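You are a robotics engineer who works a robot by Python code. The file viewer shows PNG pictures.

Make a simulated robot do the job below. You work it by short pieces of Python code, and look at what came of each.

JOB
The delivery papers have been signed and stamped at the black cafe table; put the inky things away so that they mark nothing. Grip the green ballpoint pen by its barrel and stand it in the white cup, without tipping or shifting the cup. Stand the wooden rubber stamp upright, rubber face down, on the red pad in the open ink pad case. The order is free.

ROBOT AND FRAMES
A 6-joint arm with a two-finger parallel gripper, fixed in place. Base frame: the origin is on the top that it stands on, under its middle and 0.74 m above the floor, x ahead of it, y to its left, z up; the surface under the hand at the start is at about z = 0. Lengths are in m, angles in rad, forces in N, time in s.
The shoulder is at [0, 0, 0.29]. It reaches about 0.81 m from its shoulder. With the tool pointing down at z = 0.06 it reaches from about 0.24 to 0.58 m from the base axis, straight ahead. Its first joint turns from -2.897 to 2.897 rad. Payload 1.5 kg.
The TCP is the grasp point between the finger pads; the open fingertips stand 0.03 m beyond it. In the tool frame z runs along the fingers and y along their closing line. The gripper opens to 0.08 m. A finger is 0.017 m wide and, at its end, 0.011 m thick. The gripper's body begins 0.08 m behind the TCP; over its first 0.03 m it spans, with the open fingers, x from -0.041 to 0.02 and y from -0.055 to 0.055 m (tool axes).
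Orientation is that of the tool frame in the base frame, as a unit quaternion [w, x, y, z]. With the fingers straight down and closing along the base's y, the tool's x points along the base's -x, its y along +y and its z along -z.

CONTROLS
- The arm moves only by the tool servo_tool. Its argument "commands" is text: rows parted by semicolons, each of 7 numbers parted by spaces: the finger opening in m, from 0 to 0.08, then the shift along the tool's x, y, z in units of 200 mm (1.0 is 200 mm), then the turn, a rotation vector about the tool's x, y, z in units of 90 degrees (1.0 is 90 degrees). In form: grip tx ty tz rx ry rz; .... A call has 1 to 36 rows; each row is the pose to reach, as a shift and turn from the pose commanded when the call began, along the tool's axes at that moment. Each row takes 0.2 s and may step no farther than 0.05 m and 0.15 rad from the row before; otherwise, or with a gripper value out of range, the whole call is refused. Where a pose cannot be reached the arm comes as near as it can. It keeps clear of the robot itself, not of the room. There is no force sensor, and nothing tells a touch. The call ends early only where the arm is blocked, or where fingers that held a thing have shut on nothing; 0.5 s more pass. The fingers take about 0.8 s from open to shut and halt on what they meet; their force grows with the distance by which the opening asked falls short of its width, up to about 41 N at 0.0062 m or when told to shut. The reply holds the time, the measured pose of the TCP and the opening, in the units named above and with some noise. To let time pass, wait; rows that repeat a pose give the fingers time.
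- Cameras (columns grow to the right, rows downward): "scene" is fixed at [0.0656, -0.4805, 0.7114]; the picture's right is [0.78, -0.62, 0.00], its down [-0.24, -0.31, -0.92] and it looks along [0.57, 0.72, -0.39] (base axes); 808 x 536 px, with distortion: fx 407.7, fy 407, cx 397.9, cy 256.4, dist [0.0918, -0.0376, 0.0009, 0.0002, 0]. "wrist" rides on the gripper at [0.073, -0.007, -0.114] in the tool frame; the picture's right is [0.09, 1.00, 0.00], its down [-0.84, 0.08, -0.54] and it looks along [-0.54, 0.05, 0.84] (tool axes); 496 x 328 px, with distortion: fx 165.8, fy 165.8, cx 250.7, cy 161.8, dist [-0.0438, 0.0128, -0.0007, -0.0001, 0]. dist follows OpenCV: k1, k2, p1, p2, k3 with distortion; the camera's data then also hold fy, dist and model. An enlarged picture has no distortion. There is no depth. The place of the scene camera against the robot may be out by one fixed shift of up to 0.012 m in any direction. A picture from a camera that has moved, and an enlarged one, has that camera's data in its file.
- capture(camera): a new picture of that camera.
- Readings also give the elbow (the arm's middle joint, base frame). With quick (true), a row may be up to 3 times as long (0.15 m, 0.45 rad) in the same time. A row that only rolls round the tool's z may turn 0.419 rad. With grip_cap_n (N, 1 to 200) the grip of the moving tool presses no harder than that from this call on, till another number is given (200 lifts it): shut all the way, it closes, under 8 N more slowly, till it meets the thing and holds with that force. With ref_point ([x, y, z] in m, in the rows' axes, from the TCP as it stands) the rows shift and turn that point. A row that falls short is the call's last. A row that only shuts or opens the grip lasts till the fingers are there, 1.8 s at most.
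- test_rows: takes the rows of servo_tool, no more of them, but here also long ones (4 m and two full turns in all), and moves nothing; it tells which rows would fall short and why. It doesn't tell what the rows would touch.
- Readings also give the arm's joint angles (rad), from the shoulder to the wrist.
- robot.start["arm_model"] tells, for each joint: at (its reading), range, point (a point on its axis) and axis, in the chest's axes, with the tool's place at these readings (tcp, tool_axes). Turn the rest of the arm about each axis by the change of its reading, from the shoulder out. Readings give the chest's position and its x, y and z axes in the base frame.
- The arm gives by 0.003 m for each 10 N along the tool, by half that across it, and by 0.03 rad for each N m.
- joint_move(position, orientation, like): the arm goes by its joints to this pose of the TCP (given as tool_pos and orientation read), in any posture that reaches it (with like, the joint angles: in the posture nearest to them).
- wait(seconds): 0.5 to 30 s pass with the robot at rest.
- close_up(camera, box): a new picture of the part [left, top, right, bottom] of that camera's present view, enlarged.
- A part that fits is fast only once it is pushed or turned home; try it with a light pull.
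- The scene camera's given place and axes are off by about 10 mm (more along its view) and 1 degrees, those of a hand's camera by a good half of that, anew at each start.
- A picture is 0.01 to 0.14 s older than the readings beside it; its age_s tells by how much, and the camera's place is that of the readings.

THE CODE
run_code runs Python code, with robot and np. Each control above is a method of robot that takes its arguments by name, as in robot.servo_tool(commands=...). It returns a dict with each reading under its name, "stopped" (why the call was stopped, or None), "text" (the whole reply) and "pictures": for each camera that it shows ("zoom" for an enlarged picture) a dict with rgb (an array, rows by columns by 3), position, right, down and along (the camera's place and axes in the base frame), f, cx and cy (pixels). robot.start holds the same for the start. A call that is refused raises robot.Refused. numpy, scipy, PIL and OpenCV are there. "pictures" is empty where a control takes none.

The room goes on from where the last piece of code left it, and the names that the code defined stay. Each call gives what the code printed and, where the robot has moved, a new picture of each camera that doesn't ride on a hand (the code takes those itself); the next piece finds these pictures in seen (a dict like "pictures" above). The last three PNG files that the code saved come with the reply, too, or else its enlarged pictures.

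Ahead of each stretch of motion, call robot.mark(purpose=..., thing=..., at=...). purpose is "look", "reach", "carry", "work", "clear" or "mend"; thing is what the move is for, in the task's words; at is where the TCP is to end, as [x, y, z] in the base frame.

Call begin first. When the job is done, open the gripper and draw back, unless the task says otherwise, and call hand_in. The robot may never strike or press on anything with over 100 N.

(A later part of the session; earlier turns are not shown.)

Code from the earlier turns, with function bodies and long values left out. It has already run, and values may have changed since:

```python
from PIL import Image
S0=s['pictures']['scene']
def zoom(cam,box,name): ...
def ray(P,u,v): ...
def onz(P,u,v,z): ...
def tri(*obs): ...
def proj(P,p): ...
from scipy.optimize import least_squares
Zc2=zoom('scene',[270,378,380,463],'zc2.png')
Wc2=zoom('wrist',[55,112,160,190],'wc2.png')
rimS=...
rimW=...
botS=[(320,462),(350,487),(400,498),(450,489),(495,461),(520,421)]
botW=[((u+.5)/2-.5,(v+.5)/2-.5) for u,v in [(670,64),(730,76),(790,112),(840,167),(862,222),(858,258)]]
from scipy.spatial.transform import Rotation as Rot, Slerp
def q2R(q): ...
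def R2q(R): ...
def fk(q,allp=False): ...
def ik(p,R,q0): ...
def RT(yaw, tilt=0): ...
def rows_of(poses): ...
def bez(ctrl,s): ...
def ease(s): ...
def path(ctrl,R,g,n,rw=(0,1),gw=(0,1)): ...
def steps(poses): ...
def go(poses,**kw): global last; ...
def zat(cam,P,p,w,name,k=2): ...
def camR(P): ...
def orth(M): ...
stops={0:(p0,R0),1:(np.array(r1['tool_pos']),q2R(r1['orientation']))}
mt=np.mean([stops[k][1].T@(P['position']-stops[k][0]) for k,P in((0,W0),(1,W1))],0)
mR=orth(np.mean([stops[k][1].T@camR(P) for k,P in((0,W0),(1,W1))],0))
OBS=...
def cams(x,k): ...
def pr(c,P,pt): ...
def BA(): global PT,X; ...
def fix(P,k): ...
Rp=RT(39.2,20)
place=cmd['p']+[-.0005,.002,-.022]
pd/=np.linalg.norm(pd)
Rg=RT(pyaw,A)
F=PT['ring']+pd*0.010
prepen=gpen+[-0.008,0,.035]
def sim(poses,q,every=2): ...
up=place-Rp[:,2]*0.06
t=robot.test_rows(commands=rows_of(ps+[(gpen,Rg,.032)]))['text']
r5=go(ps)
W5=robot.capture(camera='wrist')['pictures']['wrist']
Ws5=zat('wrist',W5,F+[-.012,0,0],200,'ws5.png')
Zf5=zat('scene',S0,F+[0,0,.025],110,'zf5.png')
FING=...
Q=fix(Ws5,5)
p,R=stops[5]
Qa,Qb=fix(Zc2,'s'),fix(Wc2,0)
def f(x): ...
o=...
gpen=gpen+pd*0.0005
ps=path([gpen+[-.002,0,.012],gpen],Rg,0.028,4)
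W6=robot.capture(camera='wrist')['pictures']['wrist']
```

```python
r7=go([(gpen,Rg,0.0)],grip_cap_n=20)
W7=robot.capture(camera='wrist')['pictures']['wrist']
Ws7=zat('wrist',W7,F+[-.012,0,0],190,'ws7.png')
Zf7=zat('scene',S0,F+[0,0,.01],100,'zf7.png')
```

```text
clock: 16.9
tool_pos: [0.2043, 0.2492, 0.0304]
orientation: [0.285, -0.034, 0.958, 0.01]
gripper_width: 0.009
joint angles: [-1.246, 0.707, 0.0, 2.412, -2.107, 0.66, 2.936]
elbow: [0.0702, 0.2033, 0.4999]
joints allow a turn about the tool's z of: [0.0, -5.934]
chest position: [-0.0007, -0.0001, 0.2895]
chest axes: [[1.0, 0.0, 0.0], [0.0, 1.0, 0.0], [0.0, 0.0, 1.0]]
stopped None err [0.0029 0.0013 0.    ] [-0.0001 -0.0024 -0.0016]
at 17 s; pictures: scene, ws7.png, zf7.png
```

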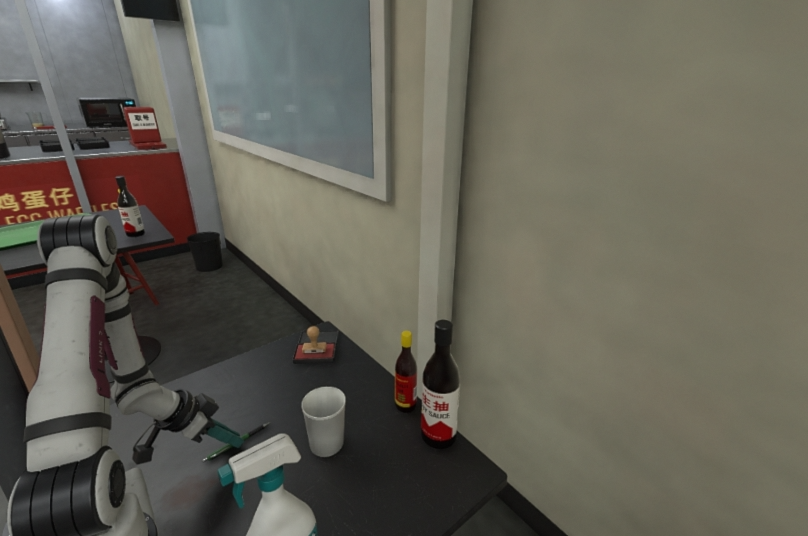

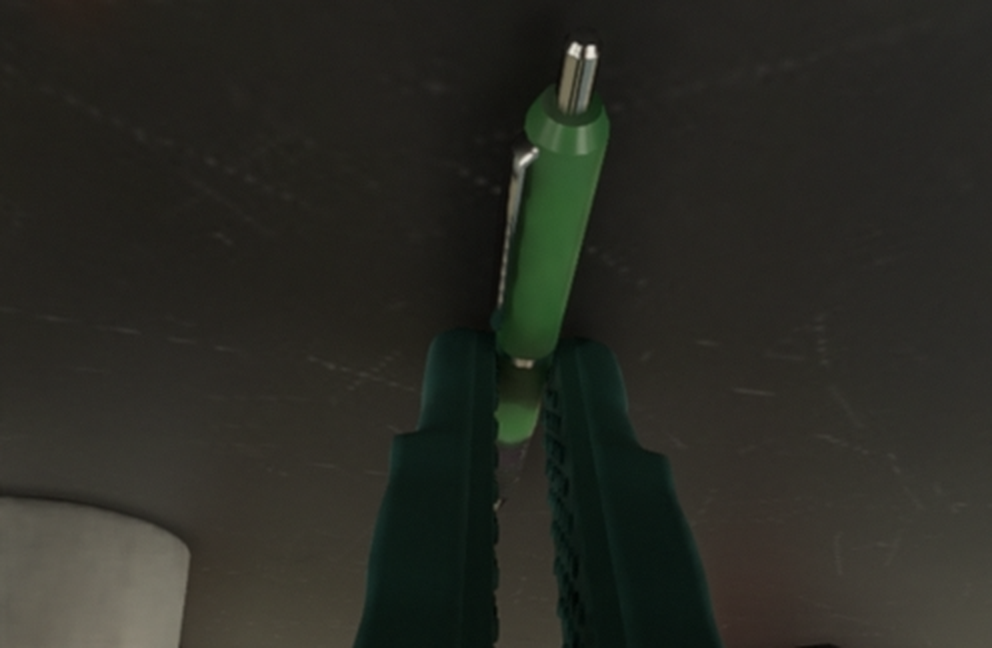

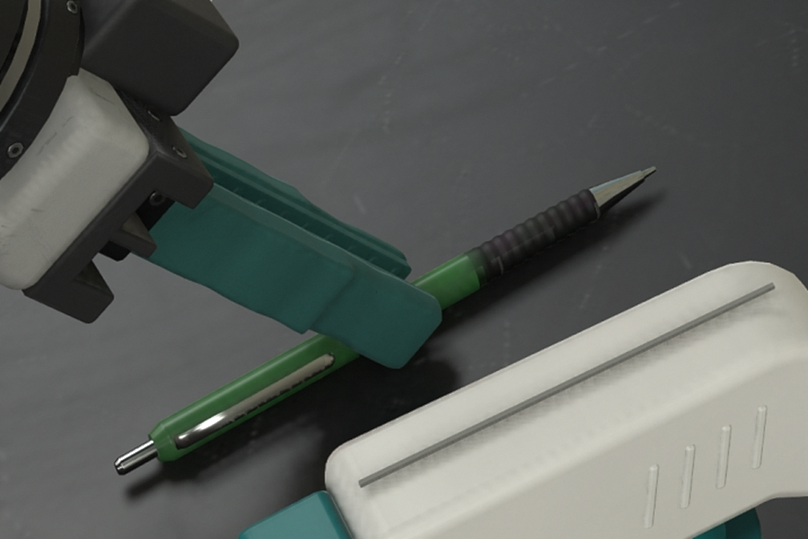

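```python
p7,R7=np.array(r7['tool_pos']),q2R(r7['orientation'])
tipT=R7.T@(PT['tip']-p7);butT=R7.T@(PT['button']-p7);tipT[1]=butT[1]=0;print(tipT,butT)
cc=np.array([.3598,.1303,0])
def fingerpts(g):
    P=[]
    for z in np.arange(-.06,.0301,.002):
        w,t=(.0088,.0115) if z>.006 else (.011,.0165)
        for x in(-w,w):
            for s in(-1,1):P.append([x,s*(g/2+t),z])
    return np.array(P)
def clear(p,R,g,tipT,butT):
    rin=lambda z:.033+(.0412-.033)*z/.111
    out=[]
    for pts,rad in((fingerpts(g),0),(np.linspace(tipT,butT,80),.0055)):
        Wd=p+pts@R.T;m=Wd[:,2]<.114
        out.append(np.min(rin(Wd[m,2])-np.linalg.norm((Wd[m]-cc)[:,:2],axis=1)-rad) if m.any() else 1)
    return np.round(out,4)
YC=65;h=np.array([np.cos(np.radians(YC)),np.sin(np.radians(YC)),0])
for b in(33,36,39):
    R=RT(YC,-b)
    for u in(.008,.012,.016,.02):
        p=cc+h*u+[0,0,.007]-R@tipT;print(b,u,p,clear(p,R,.02,tipT,butT))
print('spray nozzle',[onz(fix(S0,'s'),220,475,z) for z in(.2,.25,.28)])
Rc=RT(YC,-35)
ov=cc+h*0.012+[0,0,.128]-Rc@tipT
ps=path([gpen+[0,0,.12],gpen+[.03,0,.23],ov+[-.02,.02,.035],ov],Rc,0,19,rw=(.12,.95));print(steps(ps))
for p,R,g in ps: t=p+R@tipT;print(t,round(np.linalg.norm((t-cc)[:2]),3))
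print(robot.test_rows(commands=rows_of(ps))['text'])
```

```text
[-0.0586  0.      0.0678] [ 0.0607  0.     -0.0095]
33 0.008 [0.358  0.1265 0.0957] [ 0.0033 -0.0037]
33 0.012 [0.3597 0.1301 0.0957] [0.0054 0.0003]
33 0.016 [0.3614 0.1337 0.0957] [0.0026 0.0043]
33 0.02 [0.3631 0.1374 0.0957] [-0.0004  0.008 ]
36 0.008 [0.36   0.1307 0.0963] [0.0043 0.0031]
36 0.012 [0.3617 0.1343 0.0963] [0.0014 0.0071]
36 0.016 [0.3634 0.138  0.0963] [-0.0016  0.0111]
36 0.02 [0.3651 0.1416 0.0963] [-0.0049  0.008 ]
39 0.008 [0.362  0.1349 0.0965] [-0.0006  0.0093]
39 0.012 [0.3637 0.1386 0.0965] [-0.0038  0.0133]
39 0.016 [0.3653 0.1422 0.0965] [-0.0071  0.012 ]
39 0.02 [0.367  0.1458 0.0965] [-0.0105  0.008 ]
spray nozzle [array([0.1404, 0.0088, 0.2   ]), array([ 0.1338, -0.0381,  0.25  ]), array([ 0.1298, -0.0662,  0.28  ])]
(np.float64(0.02578753515044663), 0.1314800230856994)
[0.2873 0.2542 0.0153] 0.144
[0.2877 0.2541 0.0295] 0.143
[0.2881 0.2552 0.0457] 0.144
[0.2889 0.2569 0.0634] 0.145
[0.2906 0.2582 0.0822] 0.145
[0.2935 0.2583 0.1011] 0.144
[0.298  0.2565 0.1186] 0.141
[0.3042 0.2521 0.1338] 0.134
[0.3119 0.2447 0.1456] 0.124
[0.3208 0.2343 0.1535] 0.111
[0.3301 0.2215 0.1575] 0.096
[0.3393 0.2071 0.158 ] 0.079
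[0.3474 0.1922 0.1556] 0.063
[0.354  0.1781 0.1512] 0.048
[0.3587 0.1658 0.1458] 0.035
[0.3615 0.1557 0.1402] 0.025
[0.3628 0.1482 0.135 ] 0.018
[0.3631 0.1431 0.1308] 0.013
[0.3649 0.1412 0.128 ] 0.012
every row is in reach
at 17 s; pictures: scene
```

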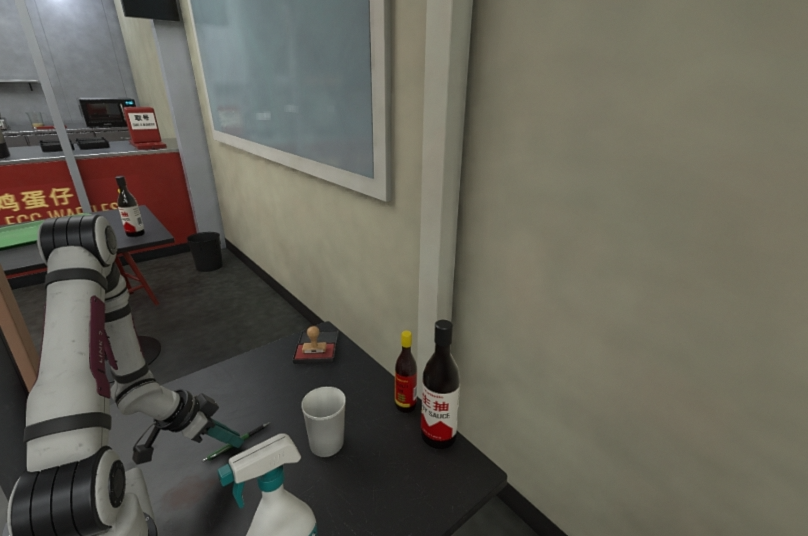

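```python
ov=cc+h*0.010+[0,0,.128]-Rc@tipT
fin=cc+h*0.010+[0,0,.010]-Rc@tipT
ps=path([gpen+[0,0,.12],gpen+[.03,0,.23],ov+[-.02,.02,.035],ov],Rc,0,19,rw=(.12,.95));print(steps(ps))
robot.mark(purpose='carry',thing='green ballpoint pen',at=list(fin))
r8=go(ps)
W8=robot.capture(camera='wrist')['pictures']['wrist']
Ws8=zat('wrist',W8,cc+[0,0,.12]-h*.008,190,'ws8.png')
Zf8=zat('scene',S0,cc+[0,0,.17],190,'zf8.png')
```

```text
(np.float64(0.025789356429036493), 0.1314800230856994)
clock: 21.2
tool_pos: [0.3622, 0.1302, 0.2162]
orientation: [-0.253, -0.512, 0.805, -0.159]
gripper_width: 0.0089
joint angles: [-0.536, 0.719, 0.0, 1.302, -0.993, 2.011, -1.203]
elbow: [0.1902, 0.1112, 0.4964]
joints allow a turn about the tool's z of: [4.189, -1.745]
chest position: [-0.0007, -0.0001, 0.2895]
chest axes: [[1.0, 0.0, 0.0], [0.0, 1.0, 0.0], [0.0, 0.0, 1.0]]
stopped None err [ 0.002  -0.0009 -0.0009] [ 0.0048  0.0012 -0.0025]
at 21 s; pictures: scene, ws8.png, zf8.png
```

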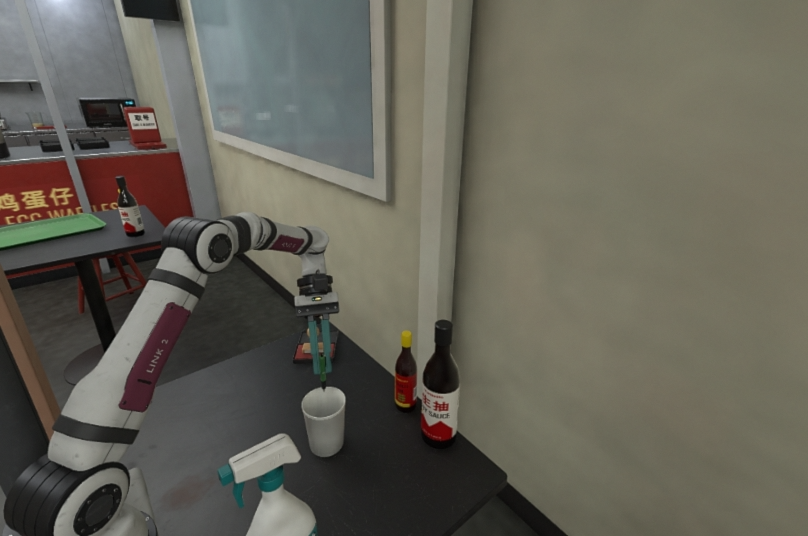

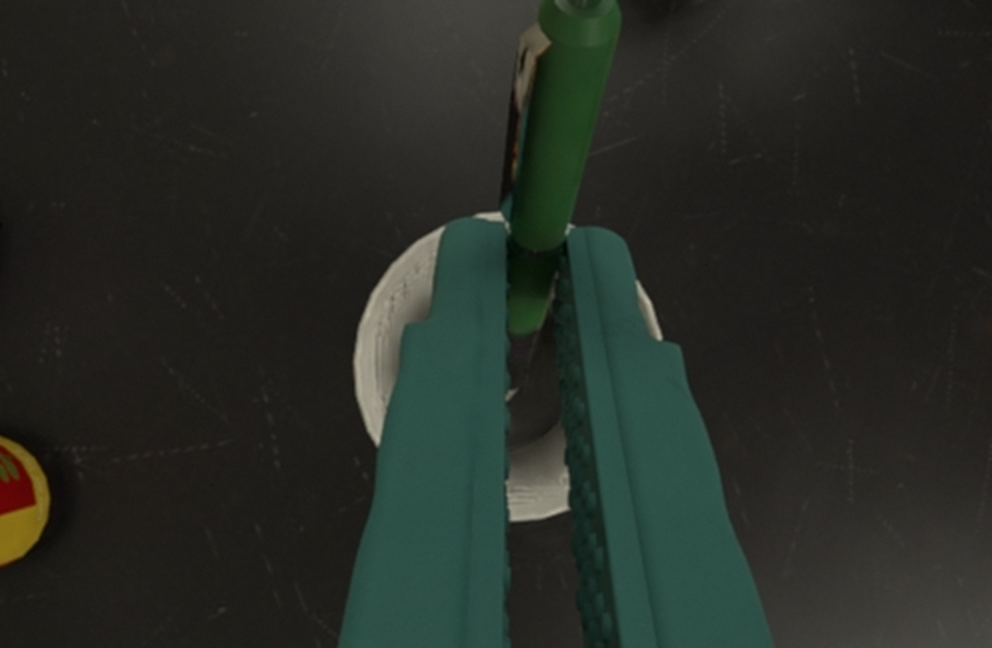

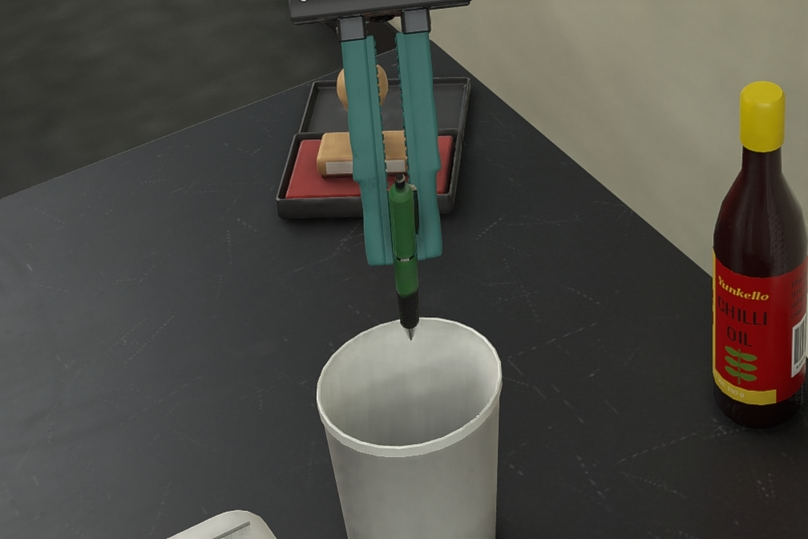

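```python
def wfix(P,r):
    p,R=np.array(r['tool_pos']),q2R(r['orientation'])
    Q=dict(P);Q['position']=p+R@(mt+mR@X[6:9]);Q['right'],Q['down'],Q['along']=(R@mR@Rot.from_rotvec(X[9:12]).as_matrix()).T;return Q
Q8=wfix(Ws8,r8);p8,R8=np.array(r8['tool_pos']),q2R(r8['orientation'])
pts=[(485,212),(430,232),(385,273),(360,325),(353,367),(360,410),(377,445),(520,521),(565,513),(640,283),(661,335),(572,224)]
o=least_squares(lambda x:[np.linalg.norm(onz(Q8,u,v,.1113)[:2]-x[:2])-x[2] for u,v in pts],[0.34,0.12,0.03]);print('outer rim',o.x,np.round(o.fun,4))
Qs=fix(Zf8,'s')
print('tip pred',p8+R8@tipT,proj(Q8,p8+R8@tipT),proj(Qs,p8+R8@tipT),'button',proj(Qs,p8+R8@butT))
print('tip tri',tri((Q8,507,401),(Qs,411,341)))
print('inner bottom edge',[np.linalg.norm(onz(Q8,u,v,.004)[:2]-o.x[:2]) for u,v in[(512,447),(540,438),(560,420)]])
Wz8=zat('wrist',W8,cc+[0,0,.111],115,'wz8.png')
```

```text
outer rim [0.3601 0.131  0.0429] [ 0.0001  0.0001 -0.     -0.0001  0.0003  0.0001 -0.0004 -0.0001  0.0004 -0.0001 -0.0001 -0.    ]
tip pred [0.366  0.1389 0.1271] [503.8432 401.3039] [411.3256 337.0242] button [399.9655 174.5336]
tip tri (array([0.3654, 0.139 , 0.1249]), [0.0003073963410133905, 0.0003073963410134605])
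inner bottom edge [np.float64(0.03188535237627151), np.float64(0.0328782056304652), np.float64(0.03298163485369492)]
at 21 s; pictures: wz8.png
```

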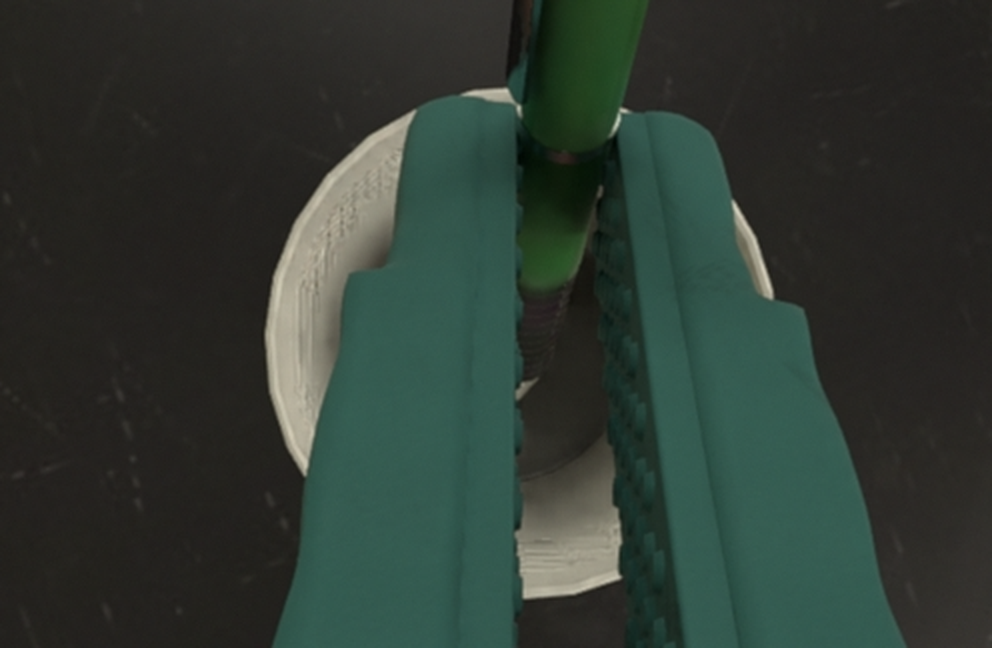

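```python
cc=np.array([.3601,.131,0])
want=cc+h*0.0105+[0,0,.010]-Rc@tipT
print(clear(want,Rc,.009,tipT,butT),clear(want,Rc,.016,tipT,butT))
fin=want-[.0022,.0002,-.0004]
ps=path([fin+[0,0,.05],fin+[0,0,.015],fin],Rc,0,8);print(steps(ps))
robot.mark(purpose='carry',thing='green ballpoint pen',at=list(want))
r9=go(ps)
W9=robot.capture(camera='wrist')['pictures']['wrist']
Ws9=zat('wrist',W9,cc+[0,0,.111],220,'ws9.png')
Zf9=zat('scene',S0,cc+[0,0,.08],130,'zf9.png')
p9,R9=np.array(r9['tool_pos']),q2R(r9['orientation'])
print(p9+R9@tipT,clear(p9,R9,.009,tipT,butT),clear(p9,R9,.016,tipT,butT))
```

```text
[0.0093 0.0045] [0.0069 0.0045]
(np.float64(0.023538164185250163), 2.3375602086449556e-16)
clock: 23.1
tool_pos: [0.3613, 0.1325, 0.0991]
orientation: [-0.254, -0.513, 0.804, -0.16]
gripper_width: 0.0089
joint angles: [-0.541, 0.918, 0.0, 1.388, -0.822, 1.641, -0.93]
elbow: [0.2182, 0.1316, 0.4484]
joints allow a turn about the tool's z of: [3.84, -1.92]
chest position: [-0.0007, -0.0001, 0.2895]
chest axes: [[1.0, 0.0, 0.0], [0.0, 1.0, 0.0], [0.0, 0.0, 1.0]]
stopped None err [ 0.0028  0.0004 -0.0004] [0.0023 0.0026 0.0004]
[0.3649 0.141  0.01  ] [0.0086 0.005 ] [0.0062 0.005 ]
at 23 s; pictures: scene, ws9.png, zf9.png
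```

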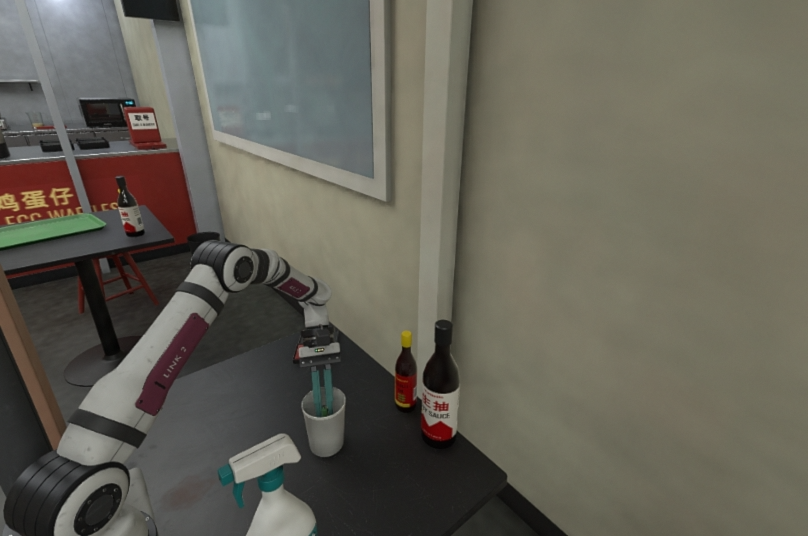

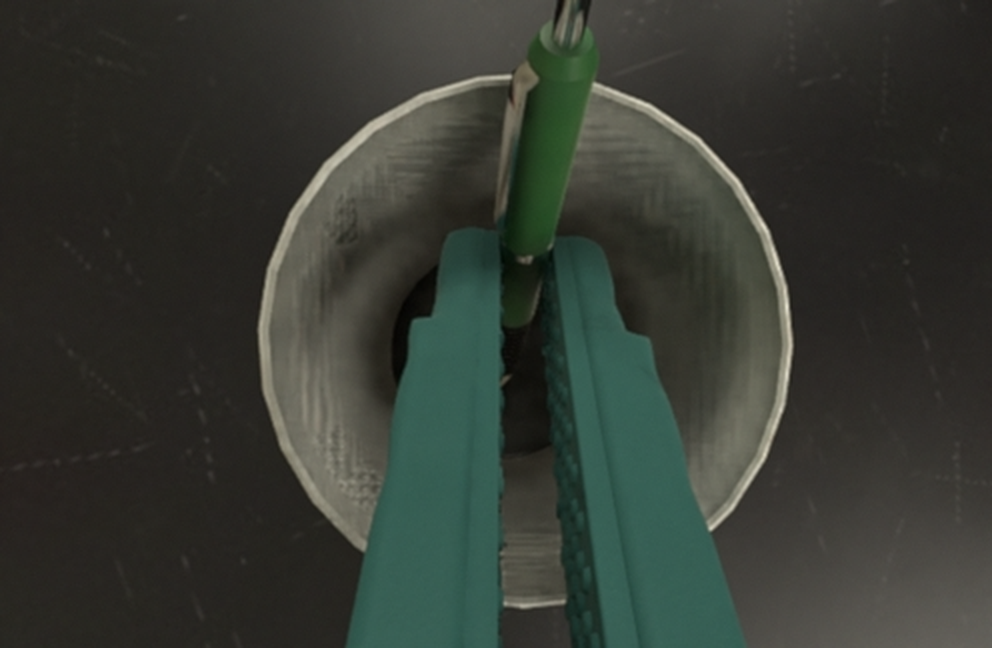

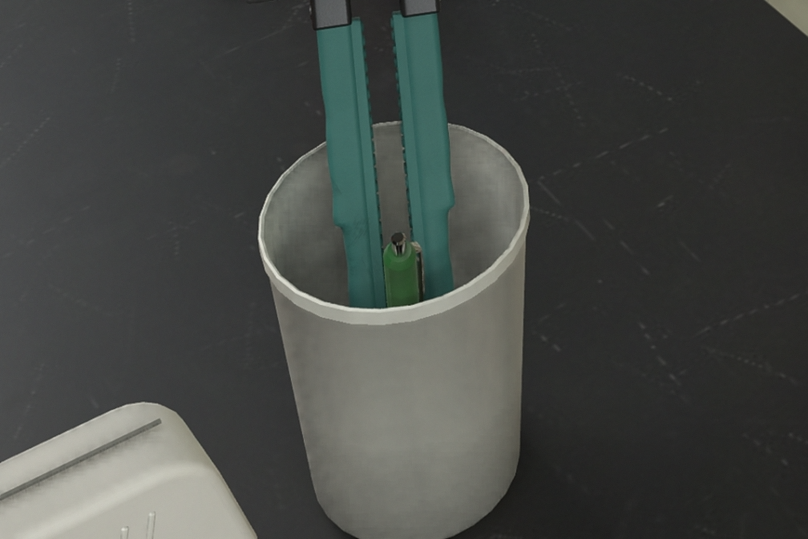

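```python
out=fin+h*0.045+[0,0,.125]
robot.mark(purpose='clear',thing='green ballpoint pen',at=list(out))
r10=go([(fin,Rc,0.018)])
W10=robot.capture(camera='wrist')['pictures']['wrist']
Ws10=zat('wrist',W10,cc+[0,0,.111],220,'ws10.png')
Zf10=zat('scene',S0,cc+[0,0,.08],130,'zf10.png')
```

```text
clock: 23.7
tool_pos: [0.3613, 0.1325, 0.0992]
orientation: [-0.253, -0.513, 0.805, -0.159]
gripper_width: 0.0178
joint angles: [-0.541, 0.918, 0.0, 1.388, -0.822, 1.641, -0.93]
elbow: [0.2182, 0.1316, 0.4484]
joints allow a turn about the tool's z of: [3.84, -1.92]
chest position: [-0.0007, -0.0001, 0.2895]
chest axes: [[1.0, 0.0, 0.0], [0.0, 1.0, 0.0], [0.0, 0.0, 1.0]]
stopped None err [ 0.0028  0.0004 -0.0003] [ 0.0053  0.0015 -0.0009]
at 24 s; pictures: scene, ws10.png, zf10.png
```

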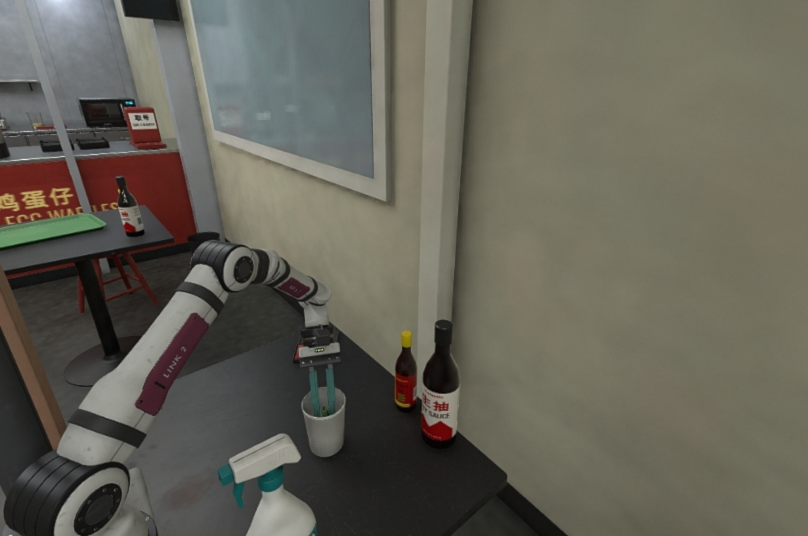

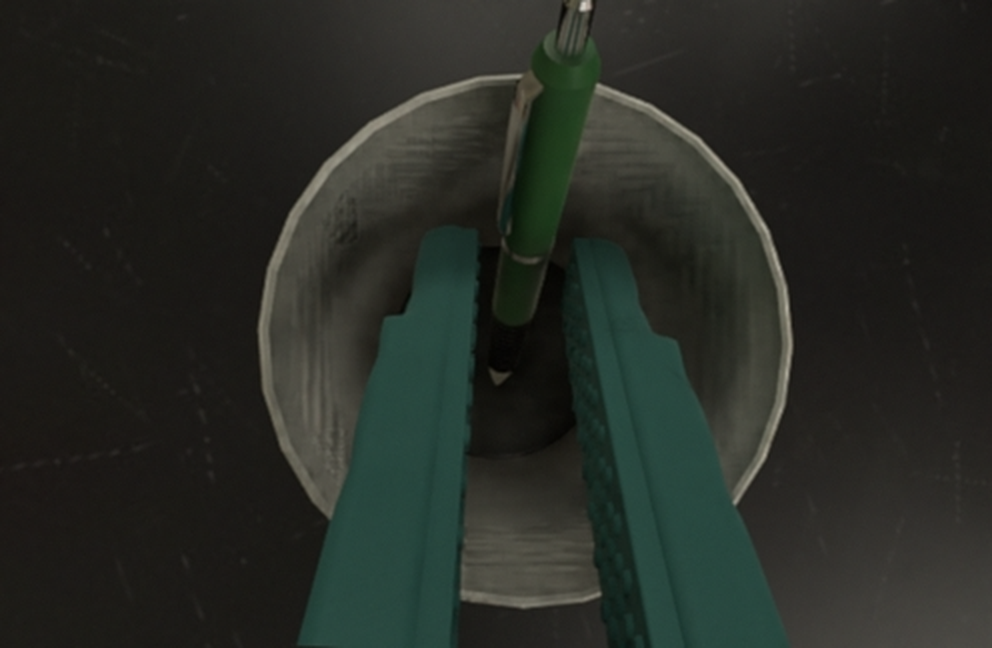

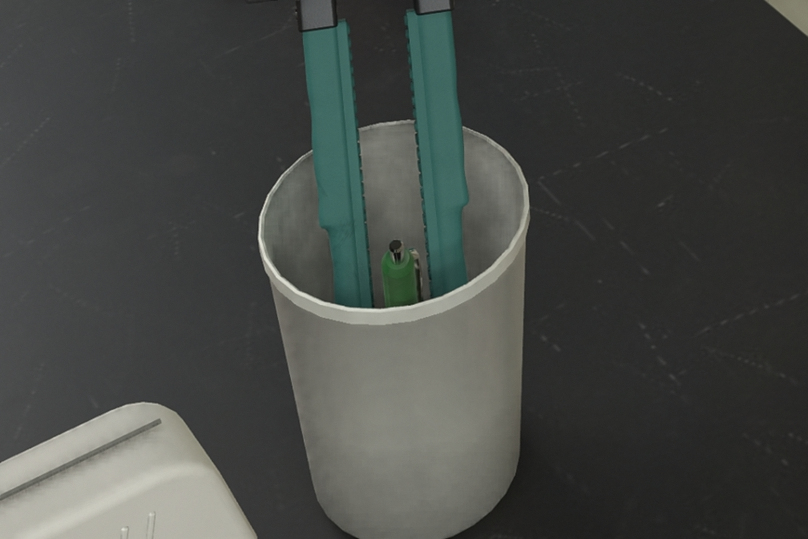

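```python
out=fin+h*0.055+[0,0,.145]
ps=path([out],Rc,0.08,8,gw=(.5,1));print(steps(ps));print([(round(p[2],3),round(g,3),clear(p+[.002,0,0],R,g,tipT,butT)[0]) for p,R,g in ps])
t=robot.test_rows(commands=rows_of(ps))['text'];print(t);assert 'every row' in t
robot.mark(purpose='clear',thing='green ballpoint pen',at=list(out))
r11=go(ps)
W11=robot.capture(camera='wrist')['pictures']['wrist']
Ws11=zat('wrist',W11,cc+[0,0,.1],120,'ws11.png')
Zc3=zoom('scene',[270,378,380,463],'zc3.png')
Zp3=zoom('scene',[275,315,355,375],'zp3.png')
```

```text
(np.float64(0.02658689835301174), 1.9889993604983012e-16)
[(np.float64(0.109), np.float64(0.018), np.float64(0.0079)), (np.float64(0.125), np.float64(0.018), np.float64(0.0162)), (np.float64(0.147), np.float64(0.018), np.float64(1.0)), (np.float64(0.172), np.float64(0.018), np.float64(1.0)), (np.float64(0.197), np.float64(0.034), np.float64(1.0)), (np.float64(0.219), np.float64(0.049), np.int64(1)), (np.float64(0.235), np.float64(0.064), np.int64(1)), (np.float64(0.245), np.float64(0.08), np.int64(1))]
every row is in reach
clock: 25.8
tool_pos: [0.3845, 0.1829, 0.246]
orientation: [-0.251, -0.514, 0.805, -0.16]
gripper_width: 0.08
joint angles: [-0.599, 0.88, 0.0, 0.897, -1.23, 2.414, -1.477]
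elbow: [0.2073, 0.143, 0.4566]
joints allow a turn about the tool's z of: [4.363, -1.396]
chest position: [-0.0007, -0.0001, 0.2895]
chest axes: [[1.0, 0.0, 0.0], [0.0, 1.0, 0.0], [0.0, 0.0, 1.0]]
stopped None err [0.0028 0.001  0.0015] [ 0.0062 -0.0024  0.0019]
zc3.png (539, 808, 3) 2655.3 871.0 -780.6
zp3.png (539, 808, 3) 3679.9 1145.3 -524.1
at 26 s; pictures: scene, ws11.png, zc3.png, zp3.png
```

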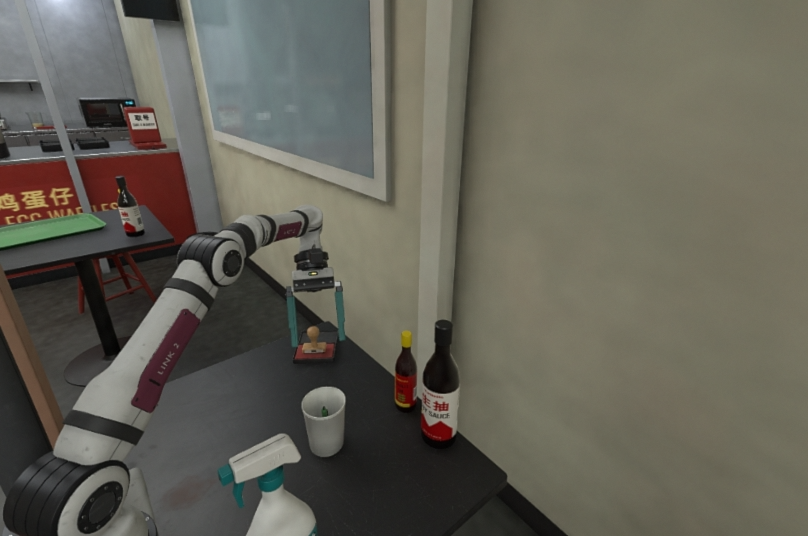

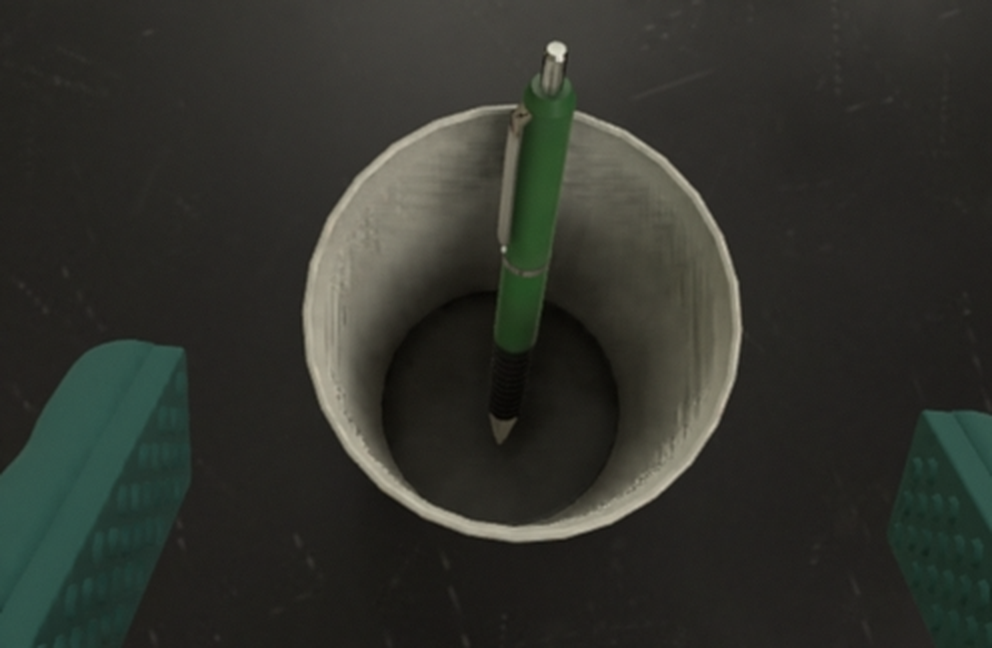

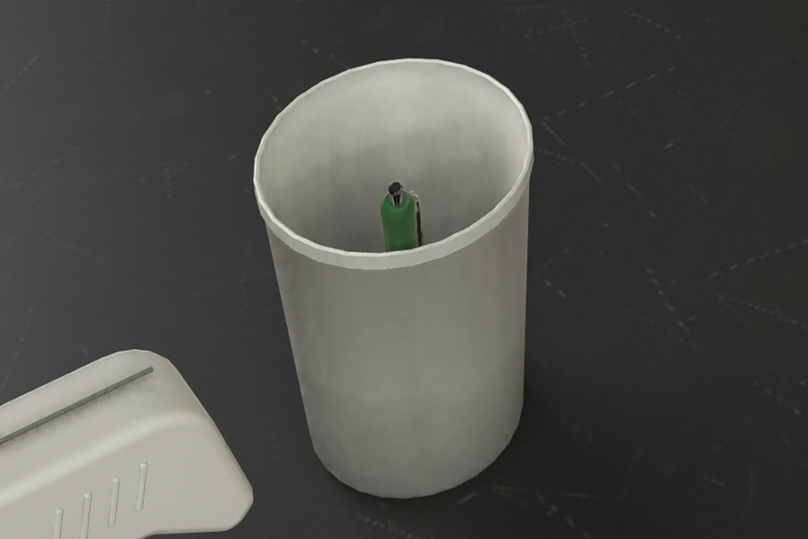

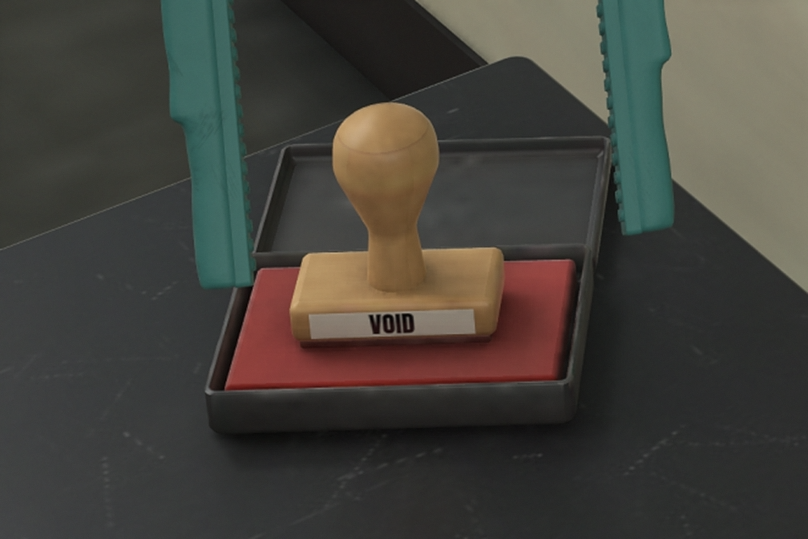

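Request:
hand_in()

```text
Handed in.
```

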